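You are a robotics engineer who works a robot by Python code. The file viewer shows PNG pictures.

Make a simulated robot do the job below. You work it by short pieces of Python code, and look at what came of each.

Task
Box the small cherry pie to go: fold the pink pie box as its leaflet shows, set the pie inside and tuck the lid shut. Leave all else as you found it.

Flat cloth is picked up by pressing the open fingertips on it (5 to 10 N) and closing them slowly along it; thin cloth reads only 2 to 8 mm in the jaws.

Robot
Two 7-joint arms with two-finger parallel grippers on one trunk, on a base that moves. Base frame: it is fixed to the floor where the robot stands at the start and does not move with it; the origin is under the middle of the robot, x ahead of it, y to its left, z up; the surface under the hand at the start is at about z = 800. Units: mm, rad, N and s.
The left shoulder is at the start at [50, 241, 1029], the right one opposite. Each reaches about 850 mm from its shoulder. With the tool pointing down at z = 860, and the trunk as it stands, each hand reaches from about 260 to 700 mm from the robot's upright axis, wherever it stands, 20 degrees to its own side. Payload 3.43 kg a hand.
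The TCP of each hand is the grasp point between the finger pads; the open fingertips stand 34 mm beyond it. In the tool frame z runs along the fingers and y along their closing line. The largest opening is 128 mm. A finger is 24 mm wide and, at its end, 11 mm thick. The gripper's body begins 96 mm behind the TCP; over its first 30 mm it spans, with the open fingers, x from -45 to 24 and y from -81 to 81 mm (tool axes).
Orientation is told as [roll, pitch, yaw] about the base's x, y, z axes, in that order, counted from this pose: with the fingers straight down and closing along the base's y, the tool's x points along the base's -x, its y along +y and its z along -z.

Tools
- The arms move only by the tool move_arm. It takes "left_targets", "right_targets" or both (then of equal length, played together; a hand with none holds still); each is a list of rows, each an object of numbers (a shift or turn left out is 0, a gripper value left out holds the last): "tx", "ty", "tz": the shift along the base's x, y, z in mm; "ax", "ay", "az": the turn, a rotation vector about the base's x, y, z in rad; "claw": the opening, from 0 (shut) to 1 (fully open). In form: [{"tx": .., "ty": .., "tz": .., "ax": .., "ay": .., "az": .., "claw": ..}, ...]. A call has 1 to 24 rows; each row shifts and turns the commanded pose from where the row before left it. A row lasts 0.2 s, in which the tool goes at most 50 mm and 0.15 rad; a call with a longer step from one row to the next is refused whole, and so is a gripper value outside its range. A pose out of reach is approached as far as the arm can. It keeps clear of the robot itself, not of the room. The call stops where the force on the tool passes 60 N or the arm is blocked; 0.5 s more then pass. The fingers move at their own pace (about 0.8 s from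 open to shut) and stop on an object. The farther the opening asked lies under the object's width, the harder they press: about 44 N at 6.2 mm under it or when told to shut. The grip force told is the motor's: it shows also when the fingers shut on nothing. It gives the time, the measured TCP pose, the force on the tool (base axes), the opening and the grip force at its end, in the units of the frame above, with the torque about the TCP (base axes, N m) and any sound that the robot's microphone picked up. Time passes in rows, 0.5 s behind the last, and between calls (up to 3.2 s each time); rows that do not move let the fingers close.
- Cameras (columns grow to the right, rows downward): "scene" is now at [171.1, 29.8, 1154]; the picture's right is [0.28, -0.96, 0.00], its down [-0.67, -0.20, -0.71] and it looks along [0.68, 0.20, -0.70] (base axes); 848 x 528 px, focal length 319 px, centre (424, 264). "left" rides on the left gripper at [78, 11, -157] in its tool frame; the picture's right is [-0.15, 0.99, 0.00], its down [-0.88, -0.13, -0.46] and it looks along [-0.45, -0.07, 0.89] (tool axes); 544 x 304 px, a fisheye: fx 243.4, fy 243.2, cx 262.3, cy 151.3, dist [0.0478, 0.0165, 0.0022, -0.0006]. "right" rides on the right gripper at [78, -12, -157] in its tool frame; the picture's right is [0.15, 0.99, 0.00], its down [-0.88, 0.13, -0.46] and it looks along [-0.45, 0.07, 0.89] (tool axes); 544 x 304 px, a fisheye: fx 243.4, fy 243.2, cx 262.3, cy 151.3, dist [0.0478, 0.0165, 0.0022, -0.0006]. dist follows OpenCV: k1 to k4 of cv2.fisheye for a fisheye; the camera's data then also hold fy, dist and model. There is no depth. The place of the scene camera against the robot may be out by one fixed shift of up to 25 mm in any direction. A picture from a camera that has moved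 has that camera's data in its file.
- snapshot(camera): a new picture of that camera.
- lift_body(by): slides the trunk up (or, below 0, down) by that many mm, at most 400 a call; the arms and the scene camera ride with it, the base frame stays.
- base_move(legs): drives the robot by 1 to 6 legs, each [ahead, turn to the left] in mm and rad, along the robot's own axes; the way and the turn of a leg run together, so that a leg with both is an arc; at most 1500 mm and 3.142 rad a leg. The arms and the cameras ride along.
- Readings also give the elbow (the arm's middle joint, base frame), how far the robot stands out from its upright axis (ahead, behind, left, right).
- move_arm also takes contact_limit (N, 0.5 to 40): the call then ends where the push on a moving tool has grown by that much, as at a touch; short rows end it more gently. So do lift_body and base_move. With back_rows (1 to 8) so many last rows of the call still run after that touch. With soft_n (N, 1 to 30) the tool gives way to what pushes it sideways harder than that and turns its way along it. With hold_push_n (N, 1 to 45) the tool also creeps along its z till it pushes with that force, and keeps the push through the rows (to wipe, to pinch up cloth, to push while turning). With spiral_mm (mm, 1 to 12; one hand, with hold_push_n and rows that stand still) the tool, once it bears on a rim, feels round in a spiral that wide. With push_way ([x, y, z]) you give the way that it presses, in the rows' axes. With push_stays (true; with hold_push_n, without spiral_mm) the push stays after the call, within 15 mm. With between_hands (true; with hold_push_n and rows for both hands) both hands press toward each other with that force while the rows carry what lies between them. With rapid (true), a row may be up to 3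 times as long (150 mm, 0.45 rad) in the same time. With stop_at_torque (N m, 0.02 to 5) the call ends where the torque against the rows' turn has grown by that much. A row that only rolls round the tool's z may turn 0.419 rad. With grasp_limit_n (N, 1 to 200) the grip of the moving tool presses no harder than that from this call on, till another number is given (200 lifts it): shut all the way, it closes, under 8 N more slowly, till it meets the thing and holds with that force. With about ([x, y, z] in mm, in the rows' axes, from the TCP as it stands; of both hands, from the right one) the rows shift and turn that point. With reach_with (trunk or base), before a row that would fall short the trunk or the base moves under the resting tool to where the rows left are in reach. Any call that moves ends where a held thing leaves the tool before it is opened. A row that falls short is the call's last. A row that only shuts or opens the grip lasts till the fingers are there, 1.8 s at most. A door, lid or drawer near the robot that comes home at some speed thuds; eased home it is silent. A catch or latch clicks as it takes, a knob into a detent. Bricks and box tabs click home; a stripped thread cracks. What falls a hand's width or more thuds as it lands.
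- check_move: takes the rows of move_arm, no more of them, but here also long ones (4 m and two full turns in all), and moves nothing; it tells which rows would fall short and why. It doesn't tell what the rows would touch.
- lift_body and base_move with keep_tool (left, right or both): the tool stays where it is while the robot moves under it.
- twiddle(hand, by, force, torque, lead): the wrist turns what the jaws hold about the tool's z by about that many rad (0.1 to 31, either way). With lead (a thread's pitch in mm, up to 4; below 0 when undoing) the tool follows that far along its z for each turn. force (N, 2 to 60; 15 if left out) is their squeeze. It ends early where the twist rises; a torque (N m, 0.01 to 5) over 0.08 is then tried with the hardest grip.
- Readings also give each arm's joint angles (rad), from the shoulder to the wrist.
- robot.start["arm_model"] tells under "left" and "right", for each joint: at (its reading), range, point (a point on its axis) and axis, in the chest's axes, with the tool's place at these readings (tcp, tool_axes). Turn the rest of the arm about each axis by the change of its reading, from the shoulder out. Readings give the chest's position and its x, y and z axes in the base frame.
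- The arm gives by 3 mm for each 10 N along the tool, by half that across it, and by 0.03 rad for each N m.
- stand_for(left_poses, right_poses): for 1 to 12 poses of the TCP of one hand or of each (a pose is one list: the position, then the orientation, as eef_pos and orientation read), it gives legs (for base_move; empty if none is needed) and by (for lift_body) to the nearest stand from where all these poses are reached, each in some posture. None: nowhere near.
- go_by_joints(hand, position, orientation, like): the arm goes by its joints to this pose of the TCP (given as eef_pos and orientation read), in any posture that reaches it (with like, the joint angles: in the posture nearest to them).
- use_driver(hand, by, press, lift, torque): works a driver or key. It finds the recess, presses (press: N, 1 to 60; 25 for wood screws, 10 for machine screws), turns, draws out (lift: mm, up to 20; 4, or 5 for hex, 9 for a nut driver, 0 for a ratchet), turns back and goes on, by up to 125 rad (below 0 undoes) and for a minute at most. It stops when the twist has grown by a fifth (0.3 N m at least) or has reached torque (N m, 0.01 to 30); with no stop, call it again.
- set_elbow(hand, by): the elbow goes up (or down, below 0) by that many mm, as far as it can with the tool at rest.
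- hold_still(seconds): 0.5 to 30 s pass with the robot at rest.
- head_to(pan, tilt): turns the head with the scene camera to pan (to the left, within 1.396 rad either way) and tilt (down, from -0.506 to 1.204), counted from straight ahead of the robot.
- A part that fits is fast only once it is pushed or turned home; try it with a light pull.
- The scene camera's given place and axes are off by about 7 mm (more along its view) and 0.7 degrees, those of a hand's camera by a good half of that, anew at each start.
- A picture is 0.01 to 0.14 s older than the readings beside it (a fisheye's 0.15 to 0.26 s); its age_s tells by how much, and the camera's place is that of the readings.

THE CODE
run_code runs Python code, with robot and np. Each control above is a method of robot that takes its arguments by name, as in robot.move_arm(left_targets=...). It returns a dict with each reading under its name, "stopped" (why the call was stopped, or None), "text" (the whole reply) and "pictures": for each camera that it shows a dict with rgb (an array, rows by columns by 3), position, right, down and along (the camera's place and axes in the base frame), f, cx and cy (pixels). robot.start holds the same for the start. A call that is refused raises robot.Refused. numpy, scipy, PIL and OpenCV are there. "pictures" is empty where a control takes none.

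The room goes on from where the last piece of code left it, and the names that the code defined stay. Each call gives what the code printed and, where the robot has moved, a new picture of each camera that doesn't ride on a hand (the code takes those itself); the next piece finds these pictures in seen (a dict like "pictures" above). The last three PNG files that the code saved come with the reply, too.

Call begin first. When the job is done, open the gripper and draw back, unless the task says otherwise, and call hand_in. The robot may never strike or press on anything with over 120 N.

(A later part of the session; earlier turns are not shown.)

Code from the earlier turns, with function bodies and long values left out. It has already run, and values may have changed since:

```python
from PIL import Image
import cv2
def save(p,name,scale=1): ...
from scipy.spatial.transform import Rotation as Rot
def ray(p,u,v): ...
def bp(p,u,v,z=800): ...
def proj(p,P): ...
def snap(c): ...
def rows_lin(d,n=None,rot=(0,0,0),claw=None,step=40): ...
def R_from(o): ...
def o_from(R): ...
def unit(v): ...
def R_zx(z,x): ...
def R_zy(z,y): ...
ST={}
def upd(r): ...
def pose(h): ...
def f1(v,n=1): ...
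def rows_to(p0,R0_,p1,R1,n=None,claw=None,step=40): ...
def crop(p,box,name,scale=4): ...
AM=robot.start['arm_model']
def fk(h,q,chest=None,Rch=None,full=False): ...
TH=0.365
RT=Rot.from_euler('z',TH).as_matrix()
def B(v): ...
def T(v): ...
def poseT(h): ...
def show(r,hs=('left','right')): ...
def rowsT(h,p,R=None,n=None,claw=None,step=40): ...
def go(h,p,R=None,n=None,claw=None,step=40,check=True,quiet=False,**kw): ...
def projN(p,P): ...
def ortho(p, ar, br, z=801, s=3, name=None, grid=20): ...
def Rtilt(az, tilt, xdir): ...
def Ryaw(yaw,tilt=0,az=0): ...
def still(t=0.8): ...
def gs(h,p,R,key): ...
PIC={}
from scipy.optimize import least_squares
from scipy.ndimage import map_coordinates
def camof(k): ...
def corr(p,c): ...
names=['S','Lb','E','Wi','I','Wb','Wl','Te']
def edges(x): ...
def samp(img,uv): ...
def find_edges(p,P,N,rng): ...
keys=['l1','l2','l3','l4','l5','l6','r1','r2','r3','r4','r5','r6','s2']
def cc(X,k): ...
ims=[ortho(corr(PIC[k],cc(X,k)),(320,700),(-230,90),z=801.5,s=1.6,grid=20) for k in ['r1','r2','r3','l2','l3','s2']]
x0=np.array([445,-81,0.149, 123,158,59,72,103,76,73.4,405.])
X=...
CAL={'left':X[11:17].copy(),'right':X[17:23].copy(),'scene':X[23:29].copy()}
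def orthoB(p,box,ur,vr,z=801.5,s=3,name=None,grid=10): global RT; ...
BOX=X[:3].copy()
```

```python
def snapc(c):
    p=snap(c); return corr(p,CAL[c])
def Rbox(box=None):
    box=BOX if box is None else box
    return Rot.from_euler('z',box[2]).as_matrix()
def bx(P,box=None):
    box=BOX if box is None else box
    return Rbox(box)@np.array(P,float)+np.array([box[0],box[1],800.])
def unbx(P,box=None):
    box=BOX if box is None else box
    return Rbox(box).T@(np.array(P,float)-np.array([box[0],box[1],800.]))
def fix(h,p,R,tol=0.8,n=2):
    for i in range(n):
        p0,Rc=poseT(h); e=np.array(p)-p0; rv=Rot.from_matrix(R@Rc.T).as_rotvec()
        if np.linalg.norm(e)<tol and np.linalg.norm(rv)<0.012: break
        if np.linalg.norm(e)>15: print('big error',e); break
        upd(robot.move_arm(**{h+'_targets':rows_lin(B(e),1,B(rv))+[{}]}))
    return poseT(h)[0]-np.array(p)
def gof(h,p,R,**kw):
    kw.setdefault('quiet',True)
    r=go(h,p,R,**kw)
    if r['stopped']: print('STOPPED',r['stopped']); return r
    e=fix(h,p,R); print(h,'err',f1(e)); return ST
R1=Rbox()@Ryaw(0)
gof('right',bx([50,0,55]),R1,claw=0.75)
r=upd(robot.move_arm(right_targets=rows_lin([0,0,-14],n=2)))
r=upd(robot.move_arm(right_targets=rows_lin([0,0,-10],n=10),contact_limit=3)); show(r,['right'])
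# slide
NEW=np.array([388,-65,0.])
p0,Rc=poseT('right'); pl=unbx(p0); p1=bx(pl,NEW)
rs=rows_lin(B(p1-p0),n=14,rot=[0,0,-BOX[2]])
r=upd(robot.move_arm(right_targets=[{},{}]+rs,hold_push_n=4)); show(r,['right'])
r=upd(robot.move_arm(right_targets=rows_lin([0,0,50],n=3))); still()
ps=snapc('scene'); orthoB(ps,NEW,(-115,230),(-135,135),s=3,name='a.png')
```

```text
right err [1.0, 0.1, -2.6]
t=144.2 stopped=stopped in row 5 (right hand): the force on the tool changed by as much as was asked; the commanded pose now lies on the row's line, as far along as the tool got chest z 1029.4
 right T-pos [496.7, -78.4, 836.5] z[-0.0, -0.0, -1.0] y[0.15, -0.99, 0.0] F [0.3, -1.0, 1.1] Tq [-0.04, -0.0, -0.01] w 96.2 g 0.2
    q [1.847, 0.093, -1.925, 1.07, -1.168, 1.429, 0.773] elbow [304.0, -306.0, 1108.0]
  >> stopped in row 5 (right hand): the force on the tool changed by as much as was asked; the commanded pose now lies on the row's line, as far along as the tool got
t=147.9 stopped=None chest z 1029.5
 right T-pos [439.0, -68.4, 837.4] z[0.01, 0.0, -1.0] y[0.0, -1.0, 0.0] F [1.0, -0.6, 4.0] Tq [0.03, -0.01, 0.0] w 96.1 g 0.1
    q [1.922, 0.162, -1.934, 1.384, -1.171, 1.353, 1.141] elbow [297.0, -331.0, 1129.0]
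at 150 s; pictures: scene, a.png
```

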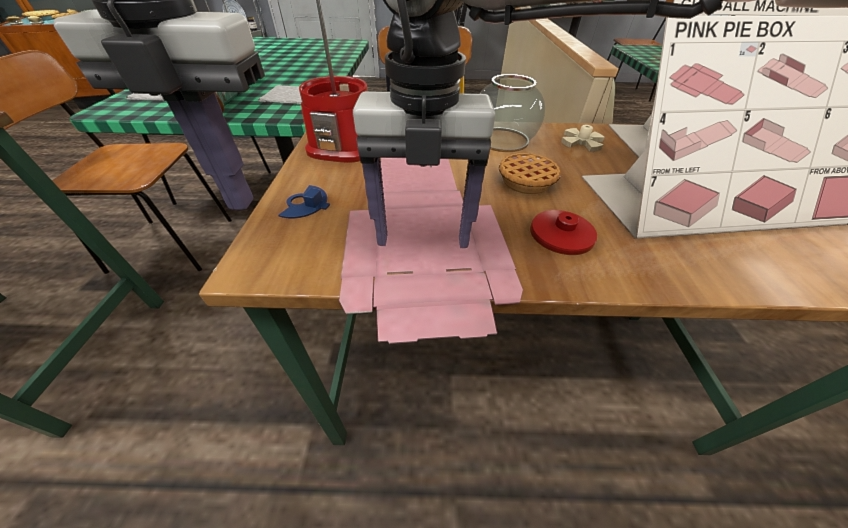

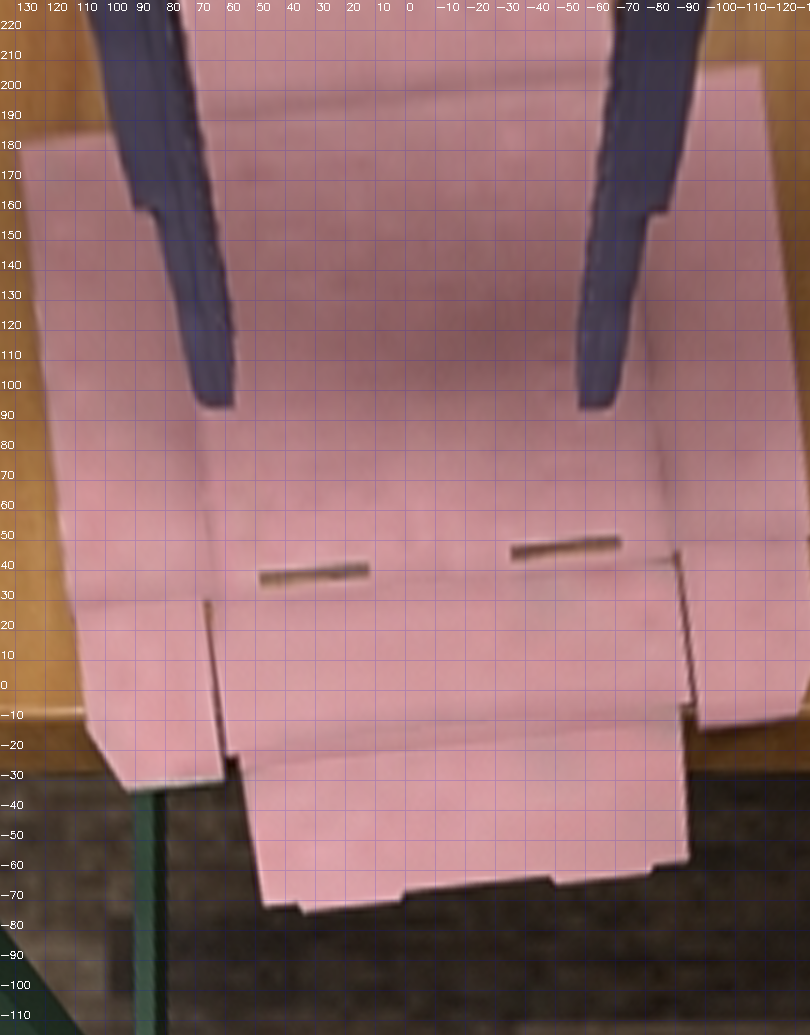

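```python
DIM=X[3:11].copy()
def fitbox(pics,b0,sel=None,rngs=(10,5,3)):
    b=np.array(b0,float)
    for rng in rngs:
        P,N=edges(np.concatenate([b,DIM])); OBs=[find_edges(p,P,N,rng) for p in pics]
        if sel is not None: OBs=[o[sel[o[:,0].astype(int)]] if len(o) else o for o in OBs]
        def res(b):
            P,N=edges(np.concatenate([b,DIM])); out=[]
            for q,o in zip(pics,OBs):
                if len(o)==0: continue
                i=o[:,0].astype(int)
                Tn=np.cross(N[i],[0,0,1]); a=projN(q,P[i]); d=projN(q,P[i]+Tn)-a; d/=np.linalg.norm(d,axis=1)[:,None]
                e=o[:,1:]-a; out.append(e[:,0]*d[:,1]-e[:,1]*d[:,0])
            return np.concatenate(out+[(b-b0)*[0.01,0.01,1]])
        so=least_squares(res,b,loss='soft_l1',f_scale=0.5,x_scale=[1,1,0.01]); b=so.x
    print('box',f1(b,3),[len(o) for o in OBs],np.median(abs(so.fun)).round(2)); return b
BOX=fitbox([ps],[425,-77,0.1])
gof('right',bx([50,0,50]),Rbox()@Ryaw(0))
r=upd(robot.move_arm(right_targets=rows_lin([0,0,-20],n=16),contact_limit=3))
r=upd(robot.move_arm(right_targets=[{}]*5,hold_push_n=8)); show(r,['right'])
p0,Rc=poseT('right'); pl=unbx(p0); p1=bx(pl,NEW)
rs=rows_lin(B(p1-p0),n=20,rot=[0,0,-BOX[2]])
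r=upd(robot.move_arm(right_targets=[{},{}]+rs,hold_push_n=8)); show(r,['right'])
r=upd(robot.move_arm(right_targets=rows_lin([0,0,50],n=3))); still()
ps=snapc('scene'); orthoB(ps,NEW,(-115,230),(-135,135),s=3,name='a.png')
```

```text
box [425.778, -77.183, 0.112] [86] 0.23
right err [1.7, 0.2, -1.4]
t=156.1 stopped=None chest z 1029.4
 right T-pos [476.7, -72.3, 835.8] z[0.0, 0.0, -1.0] y[0.11, -0.99, -0.0] F [-0.9, -0.4, 7.6] Tq [-0.02, 0.05, 0.01] w 96.1 g 0.1
    q [1.862, 0.124, -1.911, 1.187, -1.185, 1.412, 0.899] elbow [307.0, -315.0, 1111.0]
t=160.8 stopped=None chest z 1029.5
 right T-pos [441.4, -67.5, 837.5] z[0.0, 0.0, -1.0] y[0.01, -1.0, 0.0] F [3.5, -0.1, 8.2] Tq [-0.1, -0.1, 0.08] w 96.1 g 0.2
    q [1.904, 0.164, -1.915, 1.367, -1.185, 1.37, 1.126] elbow [300.0, -330.0, 1126.0]
at 163 s; pictures: scene, a.png
```

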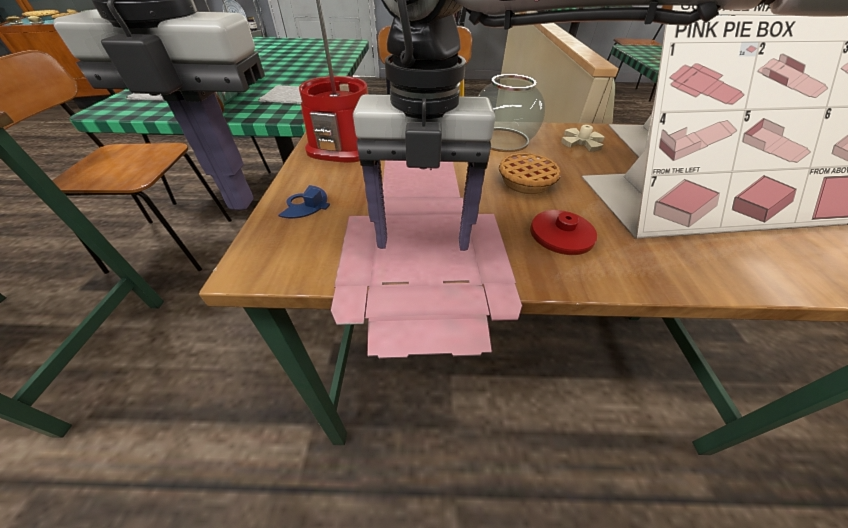

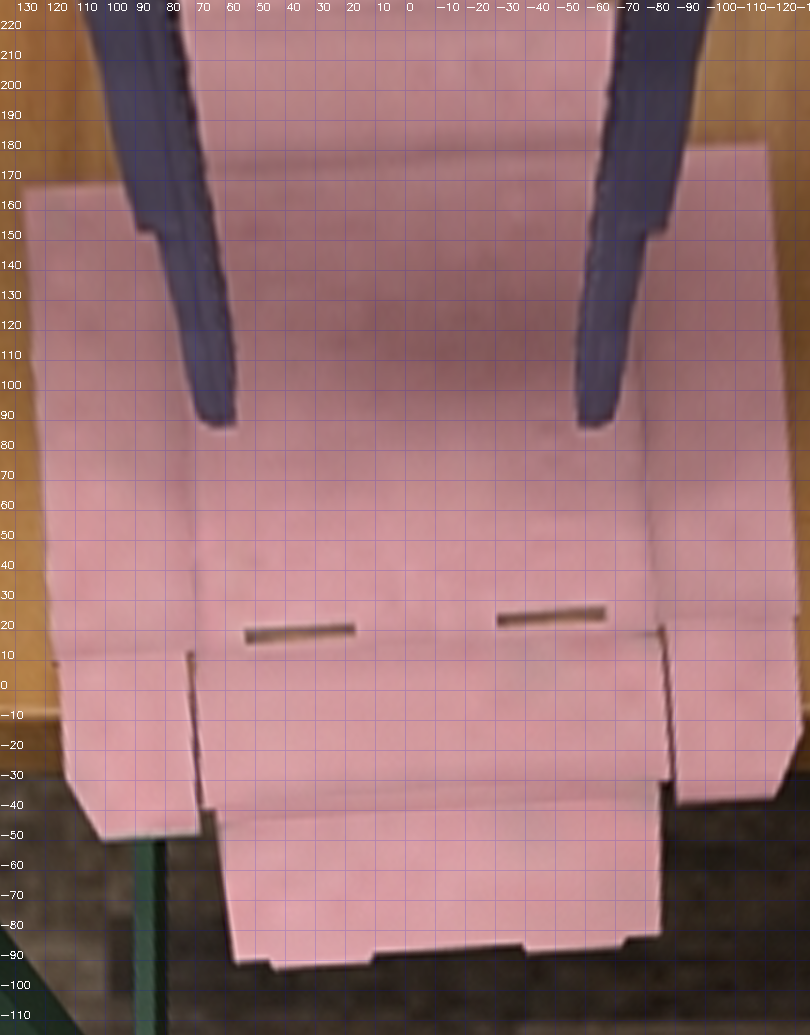

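```python
BOX=fitbox([ps],[405,-71,0.06])
def slide(h,NEW,gain,u=60,F=8):
    global BOX
    gof(h,bx([u,0,50]),Rbox()@Ryaw(0))
    r=upd(robot.move_arm(**{h+'_targets':rows_lin([0,0,-20],n=16)},contact_limit=3))
    r=upd(robot.move_arm(**{h+'_targets':[{}]*5},hold_push_n=F))
    N2=BOX+(np.array(NEW)-BOX)*gain
    p0,Rc=poseT(h); pl=unbx(p0); p1=bx(pl,N2)
    rs=rows_lin(B(p1-p0),n=20,rot=[0,0,N2[2]-BOX[2]])
    r=upd(robot.move_arm(**{h+'_targets':[{},{}]+rs},hold_push_n=F)); show(r,[h])
    r=upd(robot.move_arm(**{h+'_targets':rows_lin([0,0,50],n=3)})); still()
    ps=snapc('scene'); BOX=fitbox([ps],NEW); return ps
ps=slide('right',NEW,1.75)
orthoB(ps,BOX,(-115,230),(-135,135),s=3,name='a.png')
```

```text
box [404.68, -72.054, 0.067] [95] 0.2
right err [-0.4, 0.4, -0.6]
t=173.8 stopped=None chest z 1029.5
 right T-pos [437.0, -62.4, 837.1] z[0.01, -0.0, -1.0] y[-0.05, -1.0, 0.0] F [3.6, 0.2, 8.4] Tq [-0.07, -0.01, 0.02] w 96.1 g 0.1
    q [1.902, 0.159, -1.906, 1.377, -1.194, 1.372, 1.201] elbow [300.0, -325.0, 1124.0]
box [387.247, -65.864, 0.021] [95] 0.19
at 176 s; pictures: scene, a.png
```

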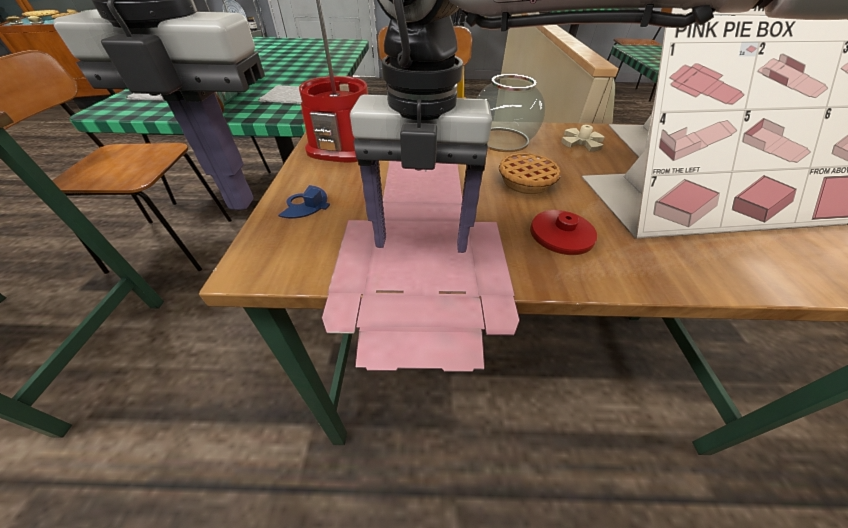

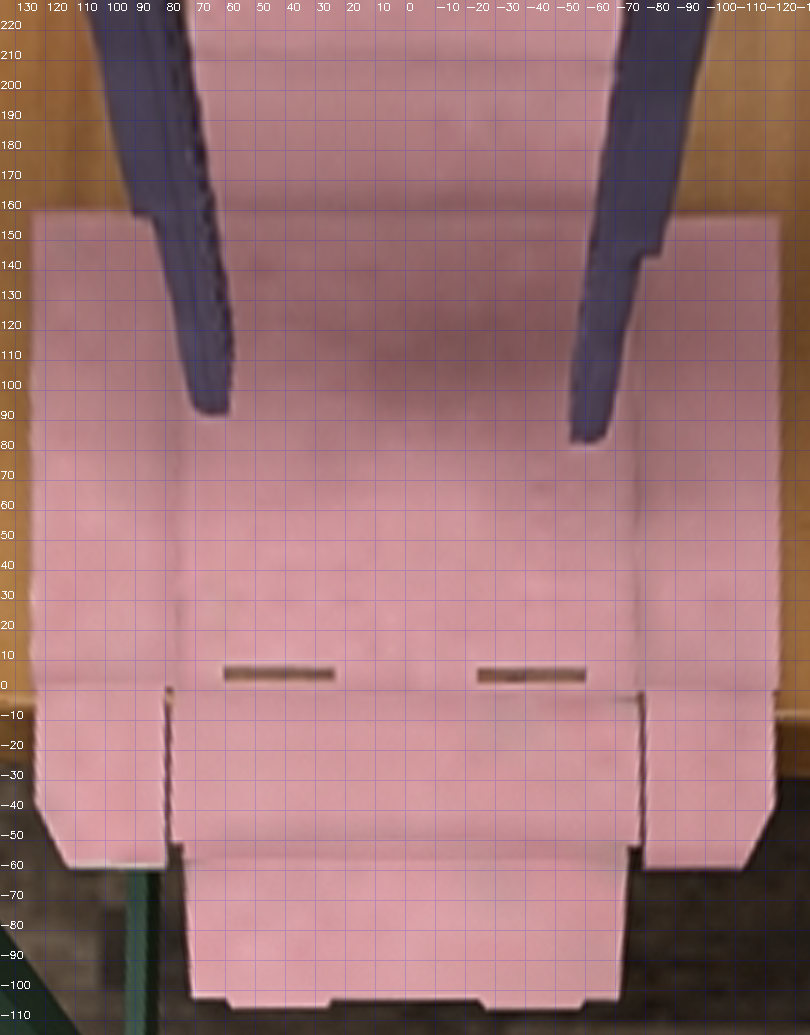

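```python
go('right',bx([60,-12,90]),Rbox()@Ryaw(0,0.15),claw=0.39,quiet=True); still()
pr=snapc('right'); b1=fitbox([pr],BOX); 
ps=snapc('scene'); b2=fitbox([ps],BOX); BOX=fitbox([pr,ps],BOX)
orthoB(pr,BOX,(-115,180),(-135,135),s=3,name='a.png')
def Rx(t): return Rot.from_euler('x',t).as_matrix()
def Ry(t): return Rot.from_euler('y',t).as_matrix()
def Rz(t): return Rot.from_euler('z',t).as_matrix()
def side_pose(s,th,phi=0.87,back=0,tip=(-28,102)):
    z=np.array([np.cos(phi),-s*np.sin(phi),0]); x=np.array([np.sin(phi),s*np.cos(phi),0])
    R=R_zx(z,x); p=np.array([tip[0],s*tip[1],1.])-z*(34+back)
    h=np.array([0,s*76.5,1.]); Q=Rx(s*th)
    return bx(h+Q@(p-h)),Rbox()@Q@R
def path_rows(h,poses,start=None,long=False,step=40,claw=None):
    p0,R0_=poseT(h) if start is None else start; rs=[]
    for p,R in poses:
        rs+=rows_to(B(p0),RT@R0_,B(p),RT@R,1 if long else None,claw,step); p0,R0_=p,R
    return rs
def chk(h,poses,start=None):
    t=robot.check_move(**{h+'_targets':path_rows(h,poses,start,long=True)})['text']; print(t); return 'every row is in reach' in t
for phi in (0.7,0.87,1.05):
    pp,Rp=side_pose(1,0,phi,back=50)
    seq=[(pp+np.array([0,0,120]),Rp),(pp,Rp)]+[side_pose(1,np.radians(t),phi) for t in range(0,141,20)]
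    chk('left',seq)
```

```text
box [387.351, -64.902, 0.019] [50] 0.06
box [387.274, -65.865, 0.021] [98] 0.17
box [387.324, -65.5, 0.021] [50, 98] 0.26
left hand would fall short: row 1, 2, 3, 4, 5, 6, 7, 8, 9, 10 (row 1: joint 4 at its end (1 is at the shoulder); short by 49.0 mm and 0.559 rad; the last pose is in reach with the trunk moved by -100.0 mm; with reach_with the robot looks for a place from which the rows are in reach)
left hand would fall short: row 1, 2, 5, 6, 7, 8, 9, 10 (row 1: joint 4 at its end (1 is at the shoulder); short by 21.0 mm and 0.227 rad; the last pose is in reach with the trunk moved by -100.0 mm; with reach_with the robot looks for a place from which the rows are in reach)
left hand would fall short: row 10 (row 10: the arm would meet the robot's body; short by 3.0 mm and 0.052 rad; no clear posture reaches the last pose from here; it does with the base -100.0 mm ahead and 0.0 to the left; it does with the tool turned by [-0.122, -0.105, -0.209] rad about the base axes; with reach_with the robot looks for a place from which the rows are in reach)
at 177 s; pictures: scene, a.png
```

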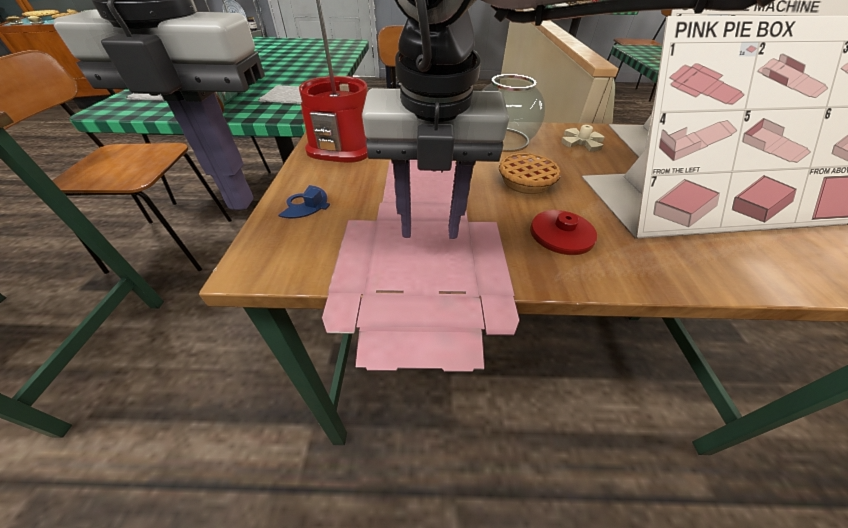

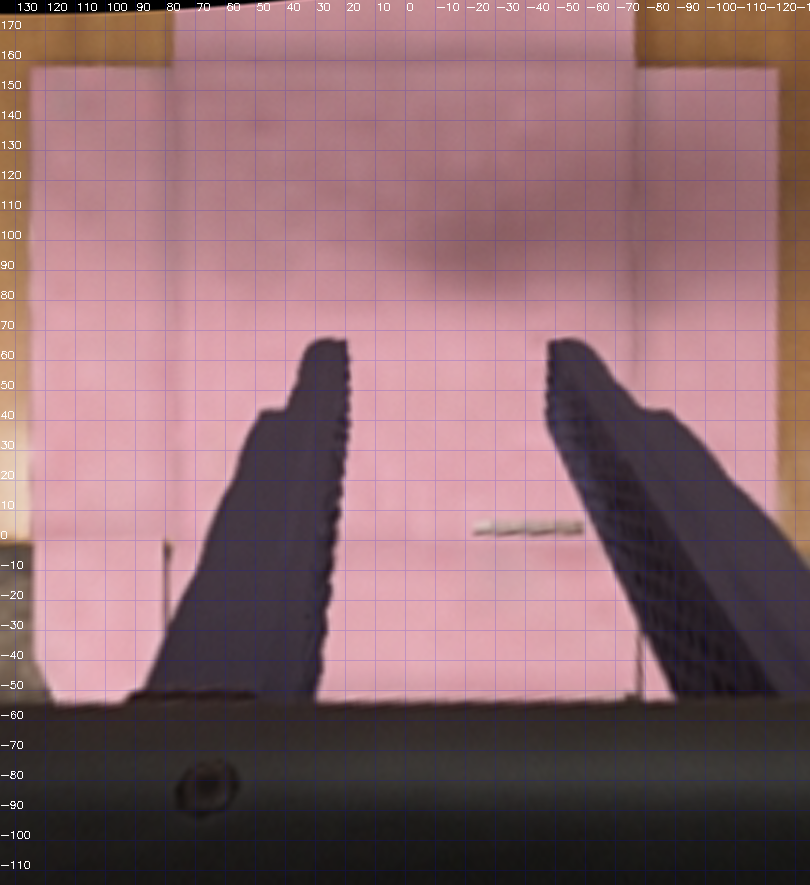

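```python
go('right',bx([85,-12,70]),Rbox()@Ryaw(0,0.3),quiet=True)
r=upd(robot.base_move(legs=[[-70,-0.025]],keep_tool='right')); show(r); print(T(r['robot x, y, heading'][:2]+[0]),r['robot x, y, heading'][2]-TH)
for phi in (0.87,0.96,1.05):
    pp,Rp=side_pose(1,0,phi,back=50)
    seq=[(pp+np.array([0,0,120]),Rp),(pp,Rp)]+[side_pose(1,np.radians(t),phi) for t in range(0,141,20)]
    chk('left',seq)
still(); ps=snapc('scene'); b2=fitbox([ps],BOX)
```

```text
t=180.5 stopped=None chest z 1030.1
 left T-pos [364.3, 133.8, 945.6] z[0.01, 0.0, -1.0] y[-0.03, -1.0, -0.0] F [-1.1, -0.2, -0.4] Tq [0.05, -0.03, -0.01] w 0.1 g 34.1
    q [2.21, 0.613, -2.018, 1.55, -1.066, 1.543, 0.785] elbow [145.0, 338.0, 1182.0]
 right T-pos [474.3, -80.2, 872.7] z[0.29, -0.0, -0.96] y[0.01, -1.0, 0.0] F [-0.3, -0.6, 0.7] Tq [0.03, 0.01, -0.01] w 50.2 g 0.0
    q [1.909, 0.094, -1.913, 1.15, -1.389, 1.281, 1.011] elbow [219.0, -316.0, 1126.0]
[-120.3  -64.9    0. ] 0.0020000000000000018
every row is in reach
every row is in reach
every row is in reach
box [387.058, -65.561, 0.021] [96] 0.19
at 181 s; pictures: scene
```

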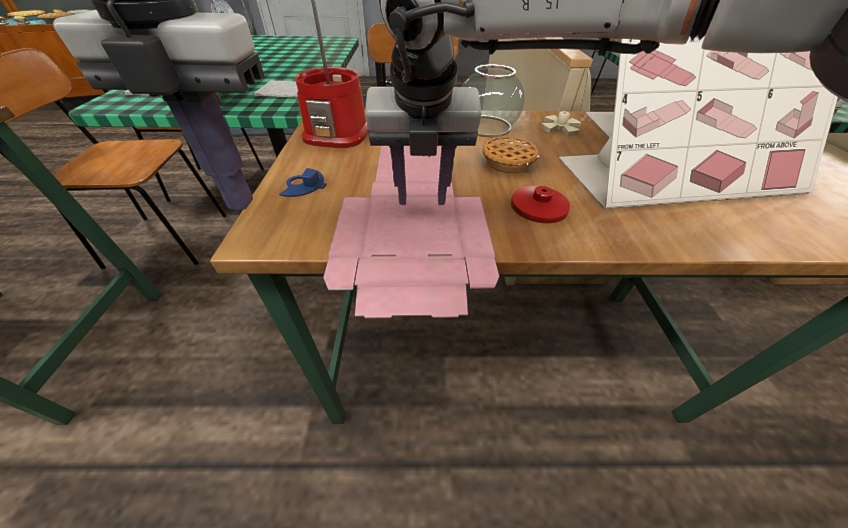

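```python
def press(h,F=12,depth=45):
    r=upd(robot.move_arm(**{h+'_targets':rows_lin([0,0,-depth],n=min(24,int(depth/1.8)+1))},contact_limit=3))
    if not r['stopped']: print('NO CONTACT')
    r=upd(robot.move_arm(**{h+'_targets':[{}]*6},hold_push_n=F,push_way=[0,0,-1],push_stays=True)); show(r,[h]); return r
upd(robot.move_arm(right_targets=rows_lin([0,0,-24],n=2)))
press('right',12,24)
PHI=0.96
pp,Rp=side_pose(1,0,PHI,back=55)
go('left',pp+np.array([0,0,120]),Rp,claw=0.22,quiet=True)
gof('left',pp,Rp); r=still(); show(r)
save(snapc('left'),'a.png',2)
```

```text
t=185.7 stopped=None chest z 1030.9
 right T-pos [475.0, -81.0, 838.2] z[0.3, 0.0, -0.95] y[0.01, -1.0, -0.0] F [-2.2, -1.9, 11.5] Tq [-0.02, 0.08, 0.03] w 50.0 g 0.1
    q [1.859, 0.094, -1.939, 1.171, -1.431, 1.225, 1.042] elbow [228.0, -317.0, 1109.0]
left err [1.3, -0.2, 1.8]
t=192.6 stopped=None chest z 1027.6
 left T-pos [305.8, 107.4, 802.8] z[0.59, -0.81, -0.01] y[0.01, -0.0, 1.0] F [-0.2, -0.0, -0.5] Tq [-0.0, 0.02, 0.03] w 27.6 g 0.1
    q [1.358, 1.319, -2.175, 2.051, 1.038, 0.658, -1.545] elbow [14.0, 471.0, 995.0]
 right T-pos [475.0, -81.0, 838.2] z[0.3, 0.0, -0.96] y[0.01, -1.0, 0.0] F [-1.2, -1.9, 10.4] Tq [-0.03, 0.12, 0.05] w 50.0 g 0.1
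    q [1.862, 0.094, -1.936, 1.169, -1.429, 1.229, 1.04] elbow [227.0, -319.0, 1109.0]
at 193 s; pictures: scene, a.png
```

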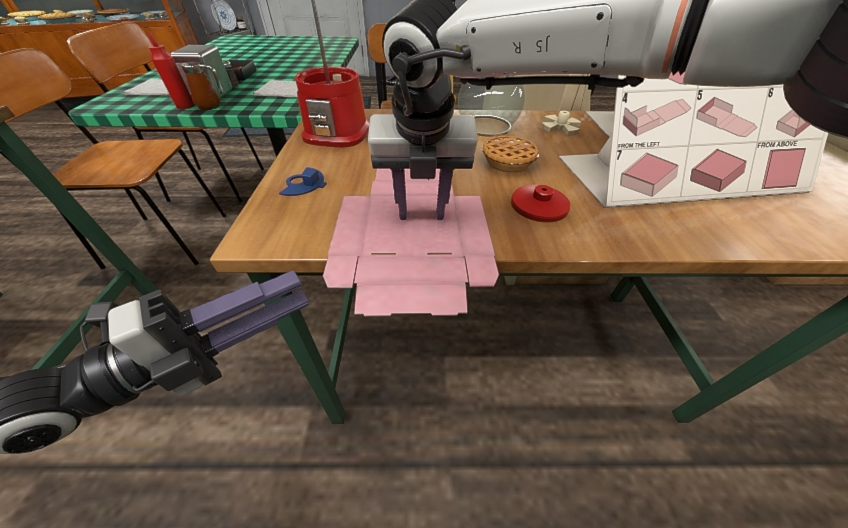

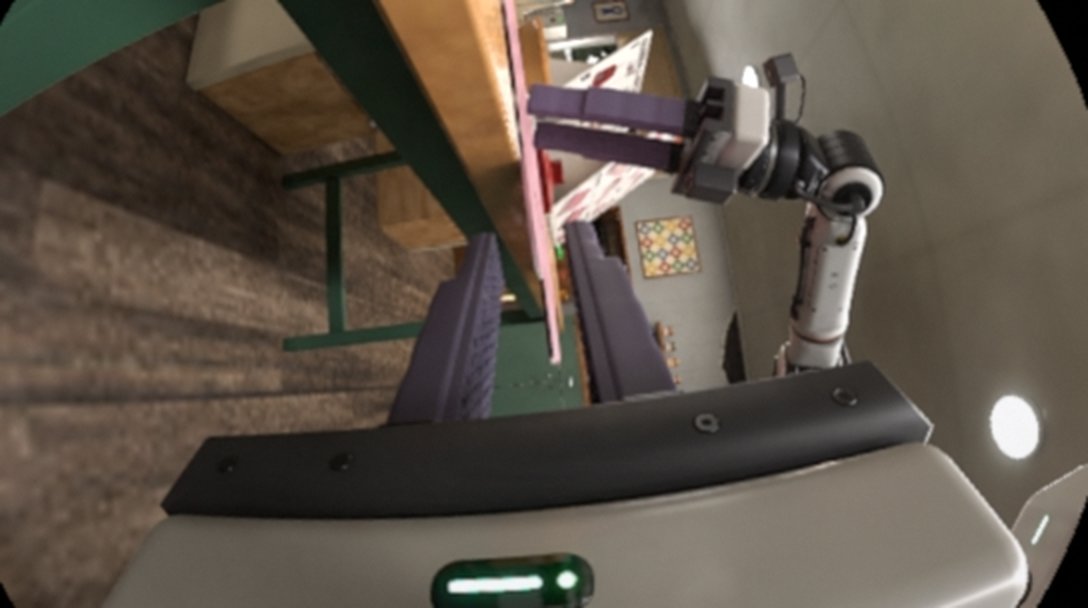

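```python
def fix(h,p,R,tol=0.9,n=3,verbose=False):
    for i in range(n):
        p0,Rc=poseT(h); e=np.array(p)-p0; rv=Rot.from_matrix(R@Rc.T).as_rotvec()
        if verbose: print('  fix',f1(e),f1(rv,3))
        if np.linalg.norm(e)<tol and np.linalg.norm(rv)<0.012: break
        if np.linalg.norm(e)>15: print('big error',e); break
        upd(robot.move_arm(**{h+'_targets':rows_lin(B(e*0.7),1,B(rv*0.7))+[{},{}]}))
    return poseT(h)[0]-np.array(p)
p,R=side_pose(1,0,PHI)
go('left',p,R,n=6,quiet=True,contact_limit=4); print(ST['stopped']); still(0.5); print(fix('left',p,R,verbose=True))
r=upd(robot.move_arm(left_targets=[dict(claw=6/128)]+[{}]*3)); show(r,['left'])
def arc(h,fn,a0,a1,dstep=5,**kw):
    n=max(1,int(np.ceil(abs(a1-a0)/dstep)))
    ps=[fn(np.radians(t)) for t in np.linspace(a0,a1,n+1)]
    rs=path_rows(h,ps[1:],start=ps[0])
    r=upd(robot.move_arm(**{h+'_targets':rs+[{},{}]},**kw))
    p0,Rc=poseT(h); e=Rbox().T@(p0-ps[-1][0])
    o='right' if h=='left' else 'left'
    print('ang',a1,'err',f1(e),f1(Rot.from_matrix(Rc@ps[-1][1].T).as_rotvec(),3),'F',f1(T(r[h+'_ft_force'])),'Tq',f1(T(r[h+'_ft_torque']),3),'other F',f1(T(r[o+'_ft_force'])),r['stopped'] or '', [l for l in r['text'].split('\n') if 'sound' in l or 'heard' in l])
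    return r
fL=lambda t: side_pose(1,t,PHI)
for a in (0,15,30):
    r=arc('left',fL,a,a+15)
still(); save(snapc('left'),'a.png',2)
```

```text
None
  fix [2.8, -0.3, 0.1] [-0.003, 0.006, -0.006]
  fix [-0.9, 0.2, -0.5] [0.005, -0.004, -0.005]
  fix [-1.7, -1.1, -0.5] [0.0, 0.0, 0.002]
[-0.6 -0.5  0.1]
t=199.1 stopped=None chest z 1027.6
 left T-pos [336.1, 62.0, 801.0] z[0.59, -0.81, 0.0] y[-0.0, 0.0, 1.0] F [0.6, -0.7, -0.3] Tq [-0.01, 0.0, -0.01] w 6.0 g 0.1
    q [1.285, 1.155, -2.059, 2.007, 1.248, 0.609, -1.71] elbow [57.0, 455.0, 977.0]
ang 15 err [-2.1, -0.2, -1.2] [-0.003, 0.002, 0.003] F [1.6, 2.6, -1.3] Tq [-0.041, 0.005, 0.1] other F [-2.0, -1.5, 11.7]  []
ang 30 err [0.2, 1.5, -1.3] [0.002, 0.004, 0.003] F [-2.4, 2.6, -0.1] Tq [-0.116, 0.087, 0.04] other F [-0.5, -2.2, 11.6]  []
ang 45 err [0.1, 6.0, -8.9] [-0.217, -0.005, -0.002] F [-2.3, 4.6, 0.3] Tq [-0.103, 0.039, 0.06] other F [-0.3, -2.0, 12.7]  []
at 203 s; pictures: scene, a.png
```

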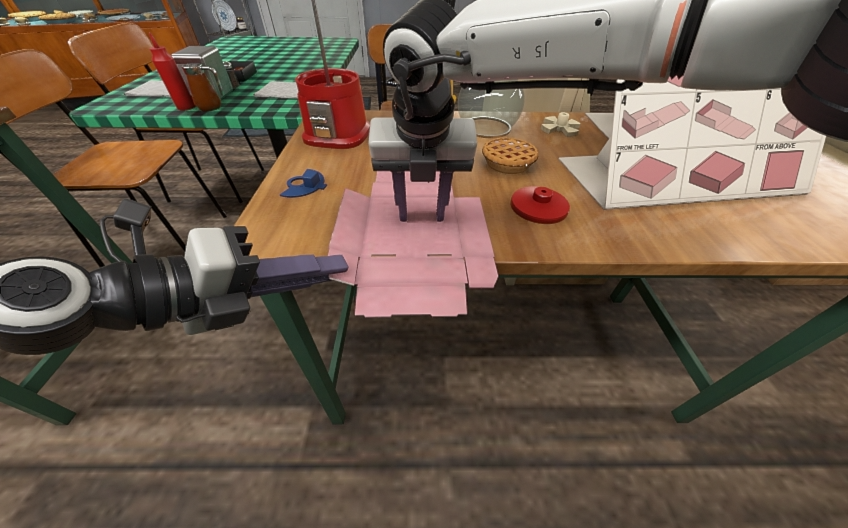

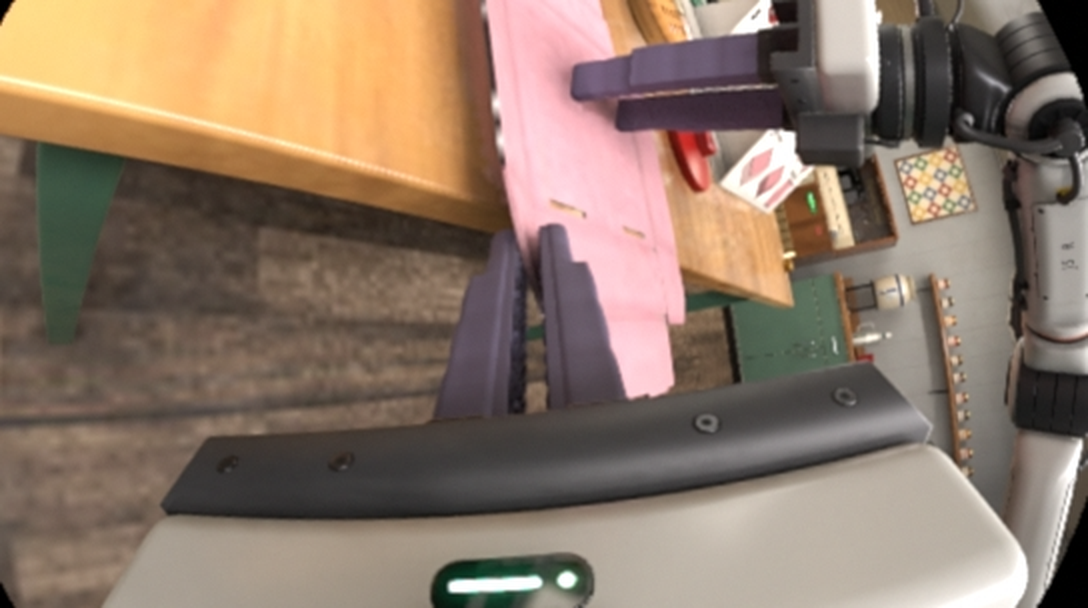

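```python
print(r['text']); show(still(0.5))
p0,Rc=poseT('left'); print(unbx(p0), np.degrees(Rot.from_matrix(Rc@fL(0)[1].T).as_rotvec()))
chk('left',[fL(np.radians(t)) for t in range(40,141,10)])
```

```text
t: 202.0
left_eef_pos: [296.0, 170.6, 829.8]
left_orientation: [1.089, 0.314, -2.225]
left_ft_force: [-3.8, 3.5, 0.3]
left_ft_torque: [-0.11, 0.0, 0.06]
left_gripper_width: 7.3
left_grasp_force: 5.3
left_joint angles: [2.077, 1.035, -2.56, 2.276, 2.641, 0.286, -3.007]
left_elbow: [-76.9, 438.2, 1098.0]
left hand out of reach, approached as far as the arm can: row 2 (row 2: joint 3, 7 at its end (1 is at the shoulder); short by 5.0 mm and 0.087 rad)
right_eef_pos: [473.1, 94.3, 838.2]
right_orientation: [-0.001, 0.305, -2.764]
right_ft_force: [0.4, -2.0, 12.7]
right_still pressing with: 12
right_ft_torque: [0.0, 0.0, 0.02]
right_gripper_width: 50.0
right_grasp_force: 0.1
right_joint angles: [1.857, 0.094, -1.941, 1.171, -1.436, 1.22, 1.044]
right_elbow: [325.0, -216.1, 1112.9]
left joints allow a turn about the tool's z of: [0.0, -6.283]
trunk travel left (down, up): [-201.0, 200.0]
robot x, y, heading: [-89.3, -103.6, 0.367]
stands out: [642.0, 280.0, 575.0, 323.0]
chest position: [-93.7, -105.8, 1030.3]
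chest axes: [[0.9341, 0.3571, 0.0015], [-0.3571, 0.9341, -0.0002], [-0.0015, -0.0003, 1.0]]
head pan, tilt: [-0.002, 0.798]
t=203.3 stopped=None chest z 1030.3
 left T-pos [337.4, 53.6, 829.8] z[0.58, -0.68, -0.44] y[0.01, -0.54, 0.84] F [-2.9, 4.3, -0.2] Tq [-0.08, 0.04, 0.07] w 7.3 g 4.8
    q [2.079, 1.035, -2.56, 2.276, 2.641, 0.286, -3.007] elbow [85.0, 437.0, 1098.0]
 right T-pos [475.6, -80.9, 838.2] z[0.3, 0.0, -0.95] y[0.01, -1.0, 0.0] F [-0.3, -1.5, 12.0] Tq [-0.01, 0.04, 0.05] w 50.0 g 0.0
    q [1.857, 0.096, -1.941, 1.173, -1.436, 1.22, 1.045] elbow [225.0, -317.0, 1113.0]
[-47.5 120.1  29.8] [32.6  0.6 -0.2]
left hand would fall short: row 1, 2, 3, 4, 5, 6, 7, 8, 9, 10, 11 (row 1: joint 3, 7 at its end (1 is at the shoulder); short by 6.0 mm and 0.122 rad; another posture of the arm reaches the last pose; with reach_with the robot looks for a place from which the rows are in reach)
at 203 s; pictures: scene
```

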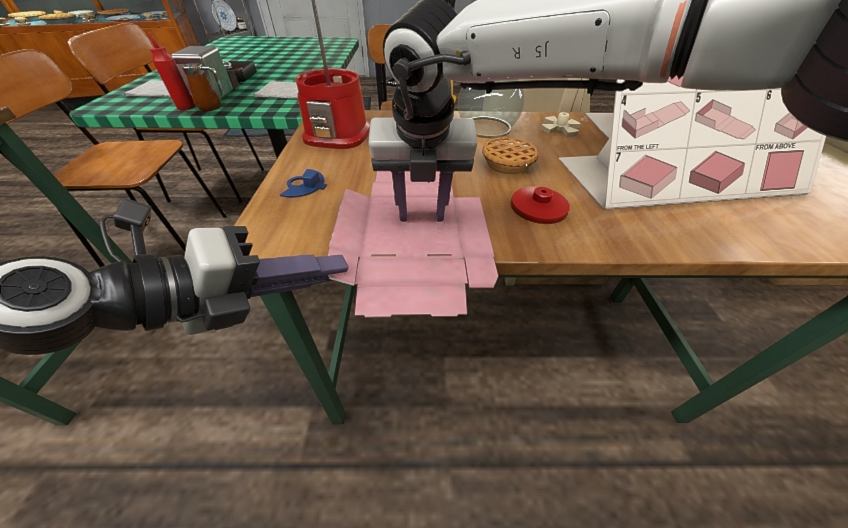

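```python
s_before=snapc('scene')
r=upd(robot.move_arm(left_targets=[dict(claw=40/128)]+[{}]*3))
p0,Rc=poseT('left')
r=upd(robot.move_arm(left_targets=rows_lin(B(-Rc[:,2]*55),n=4))); show(r,['left']); still()
pl=snapc('left'); save(pl,'a.png',2); ps=snapc('scene')
ANG=dict(sl=0,sr=0,el=0,er=0,f=0,s1=0,s2=0,bk=0,lid=0,tk=0)
def hinge(P,o,ax,t):
    return (np.array(P,float)-o)@Rot.from_rotvec(np.array(ax,float)*np.radians(t)).as_matrix().T+o
def panels(A):
    z=1.; out={}
    out['base']=np.array([[-3,76.5,z],[160,76.5,z],[160,-76.5,z],[-3,-76.5,z]])
    for s,k in ((1,'l'),(-1,'r')):
        w=np.array([[0,s*76.5,z],[157.5,s*76.5,z],[157.5,s*124.4,z],[0,s*124.4,z]])
        e=np.array([[0,s*79.5,z],[-59,s*79.5,z],[-59,s*112,z],[-40,s*122.5,z],[0,s*122.5,z]])
        e=hinge(e,np.array([0,0,z]),[0,1,0],A['e'+k])
        o=np.array([0,s*76.5,z]); out['s'+k]=hinge(w,o,[s,0,0],A['s'+k]); out['e'+k]=hinge(e,o,[s,0,0],A['s'+k])
    f=np.array([[-3,77,z],[-52,77,z],[-52,-77,z],[-3,-77,z]]); sp=np.array([[-52,73,z],[-57.5,73,z],[-57.5,-73,z],[-52,-73,z]])
    inn=np.array([[-57.5,73,z],[-103.5,71,z],[-103.5,59.5,z],[-106.5,58,z],[-106.5,26,z],[-103.5,24.5,z],[-103.5,-24.5,z],[-106.5,-26,z],[-106.5,-58,z],[-103.5,-59.5,z],[-103.5,-71,z],[-57.5,-73,z]])
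    H=lambda P,u,t,sg=1: hinge(P,np.array([u,0,z]),[0,sg,0],t)
    inn=H(inn,-57.5,A['s2']); inn=H(inn,-52,A['s1']); sp=H(sp,-52,A['s1'])
    out['f'],out['sp'],out['in']=[H(P,-3,A['f']) for P in (f,sp,inn)]
    bk=np.array([[160,76.8,z],[209.5,76.8,z],[209.5,-76.8,z],[160,-76.8,z]]); lid=np.array([[209.5,72.4,z],[364.5,72.4,z],[364.5,-72.4,z],[209.5,-72.4,z]])
    tk=np.array([[364.5,68,z],[405,56,z],[405,-56,z],[364.5,-68,z]])
    tk=H(tk,364.5,A['tk'],-1); tk=H(tk,209.5,A['lid'],-1); lid=H(lid,209.5,A['lid'],-1)
    out['bk'],out['lid'],out['tk']=[H(P,160,A['bk'],-1) for P in (bk,lid,tk)]
    return out
def bxN(P,box=None):
    box=BOX if box is None else box
    return (np.array(P,float)@Rbox(box).T+np.array([box[0],box[1],800.]))@RT.T
def overlay(p,A,name=None,box=None,crop_=None,scale=3,only=None,col=(0,255,255),pts=None):
    img=p['rgb']; 
    if crop_ is None: crop_=(0,0,img.shape[1],img.shape[0])
    im=np.array(Image.fromarray(img).crop(crop_).resize((int((crop_[2]-crop_[0])*scale),int((crop_[3]-crop_[1])*scale)),Image.BICUBIC))
    if A is not None:
      for k,P in panels(A).items():
        if only and k not in only: continue
        P=np.vstack([P,P[:1]]); Q=np.vstack([np.linspace(P[i],P[i+1],8) for i in range(len(P)-1)])
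        uv=(projN(p,bxN(Q,box))-crop_[:2])*scale
        if np.abs(uv).max()<2e4: cv2.polylines(im,[np.round(uv*4).astype(np.int32)],False,col,1,cv2.LINE_AA,2)
    if pts is not None:
        for q in (projN(p,bxN(pts,box))-crop_[:2])*scale: cv2.circle(im,(int(q[0]),int(q[1])),3,(255,255,0),-1)
    if name: Image.fromarray(im).save(name)
    return im
A=dict(ANG,sl=25)
Image.fromarray(np.hstack([overlay(s_before,A,crop_=(300,170,420,330),scale=6),overlay(ps,dict(ANG,sl=10),crop_=(300,170,420,330),scale=6)])).save('b.png')
```

```text
t=205.6 stopped=None chest z 1030.3
 left T-pos [335.4, 58.5, 829.4] z[0.58, -0.69, -0.44] y[-0.0, -0.54, 0.84] F [0.1, 0.6, 0.4] Tq [-0.01, 0.0, 0.03] w 39.9 g 0.1
    q [2.082, 1.061, -2.562, 2.274, 2.62, 0.26, -3.005] elbow [74.0, 442.0, 1096.0]
  >> left hand out of reach, approached as far as the arm can: row 1 (row 1: joint 3, 7 at its end (1 is at the shoulder); short by 8.0 mm and 0.017 rad)
at 206 s; pictures: scene, a.png, b.png
```

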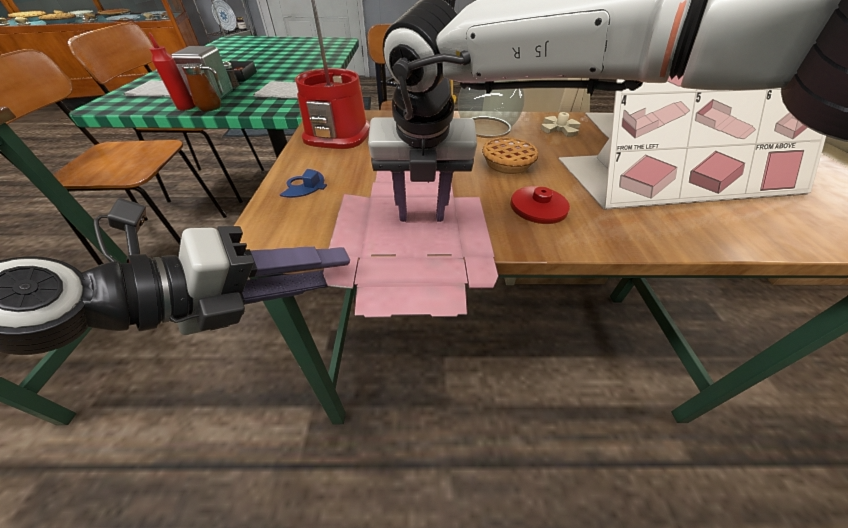

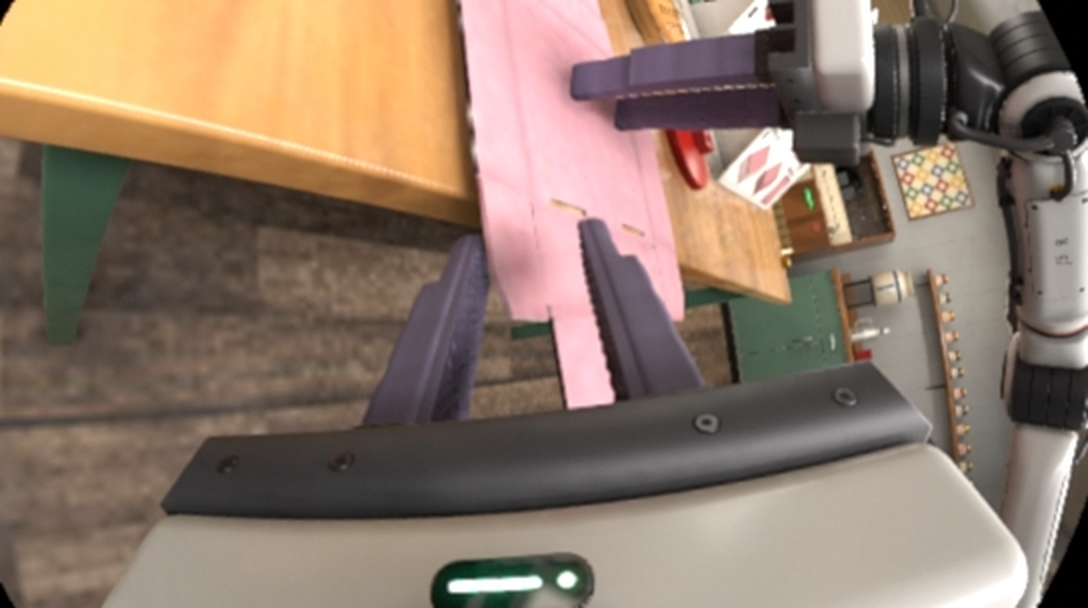

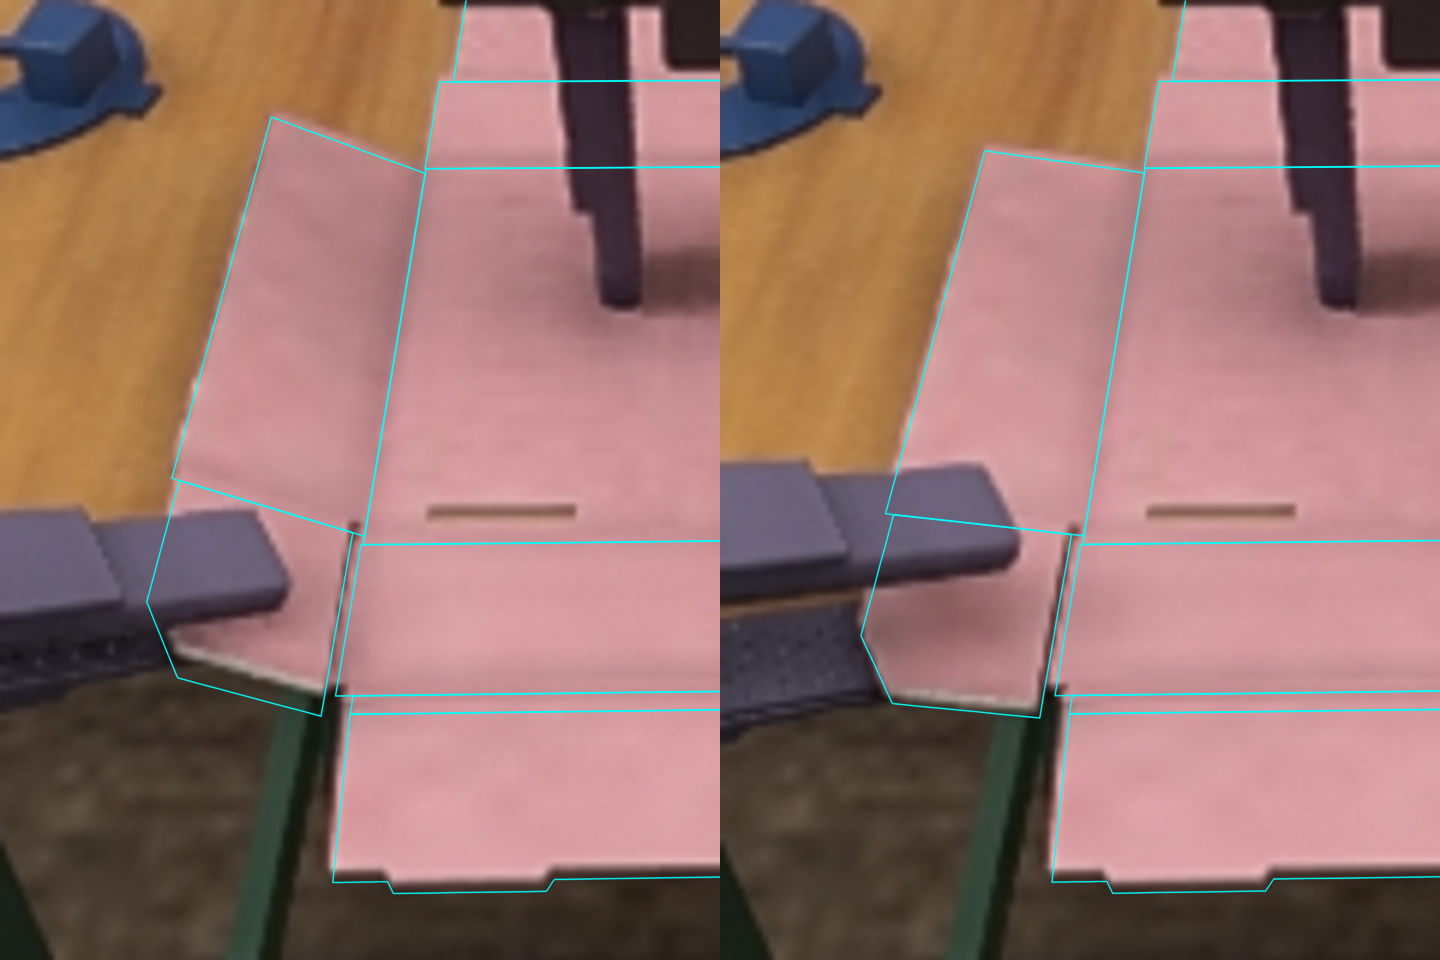

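```python
seq=[side_pose(1,np.radians(15),PHI,back=5),side_pose(1,np.radians(10),PHI,back=60)]
rs=path_rows('left',seq,step=12); print(robot.check_move(left_targets=rs)['text'])
r=upd(robot.move_arm(left_targets=rs)); show(r,['left']); still()
ps=snapc('scene'); overlay(ps,dict(ANG,sl=10),'b.png',crop_=(300,170,420,330),scale=6)
def ik(h,p,R,q0,iters=60,qpref=None,w=0.0):
    # p,R in table frame
    q=np.array(q0,float); lim=np.array(AM[h]['range']); pb=B(p); Rb=RT@R
    for i in range(iters):
        t,Rt,P,A=fk(h,q,full=True)
        e=np.concatenate([(pb-t)/300,Rot.from_matrix(Rb@Rt.T).as_rotvec()])
        J=np.vstack([np.cross(A,t-P).T/300,A.T])
        Ji=J.T@np.linalg.inv(J@J.T+1e-3*np.eye(6)); dq=Ji@e
        if qpref is not None: dq+=w*(np.eye(7)-Ji@J)@(qpref-q)
        m=np.abs(dq).max()
        if m>0.3: dq*=0.3/m
        q=np.clip(q+dq,lim[:,0]+0.02,lim[:,1]-0.02)
        if np.linalg.norm(e)<1e-3 and i>3: break
    return q,np.linalg.norm(e)
q=np.array(ST['left_joint angles']); q2=q.copy(); q2[4]-=np.pi; q2[5]*=-1; q2[6]+=np.pi
for t in range(0,141,10):
    q2,e=ik('left',*fL(np.radians(t)),q2); print(t,f1(q2,2),round(e,3))
```

```text
every row is in reach
t=208.6 stopped=None chest z 1027.0
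 left T-pos [301.6, 108.5, 820.9] z[0.59, -0.79, -0.14] y[0.0, -0.17, 0.98] F [0.2, 0.7, 0.0] Tq [-0.02, -0.0, 0.01] w 39.9 g 0.1
    q [1.426, 1.435, -2.093, 2.185, 0.976, 0.375, -1.536] elbow [-17.0, 480.0, 1011.0]
0 [1.28, 1.16, -2.05, 2.0, -1.9, -0.6, 1.44] 0.0
10 [1.35, 1.22, -2.0, 2.11, -1.78, -0.36, 1.27] 0.0
20 [1.47, 1.25, -2.0, 2.2, -1.12, -0.16, 0.6] 0.0
30 [2.02, 1.09, -2.5, 2.27, -0.56, -0.26, 0.17] 0.0
40 [2.17, 0.97, -2.55, 2.31, 0.05, -0.33, -0.35] 0.002
50 [2.28, 0.82, -2.55, 2.33, 0.43, -0.43, -0.61] 0.001
60 [2.39, 0.62, -2.55, 2.33, 0.68, -0.5, -0.72] 0.001
70 [2.48, 0.4, -2.55, 2.29, 0.91, -0.53, -0.79] 0.001
80 [2.57, 0.16, -2.55, 2.23, 1.18, -0.52, -0.91] 0.001
90 [2.63, -0.05, -2.53, 2.15, 1.48, -0.53, -1.11] 0.0
100 [2.63, -0.19, -2.49, 2.05, 1.71, -0.65, -1.31] 0.0
110 [2.59, -0.3, -2.44, 1.94, 1.84, -0.81, -1.45] 0.0
120 [2.51, -0.38, -2.4, 1.83, 1.87, -1.02, -1.54] 0.001
130 [2.31, -0.38, -2.31, 1.7, 1.76, -1.34, -1.59] 0.001
140 [2.08, -0.38, -2.23, 1.57, 1.59, -1.66, -1.67] 0.001
at 209 s; pictures: scene, b.png
```

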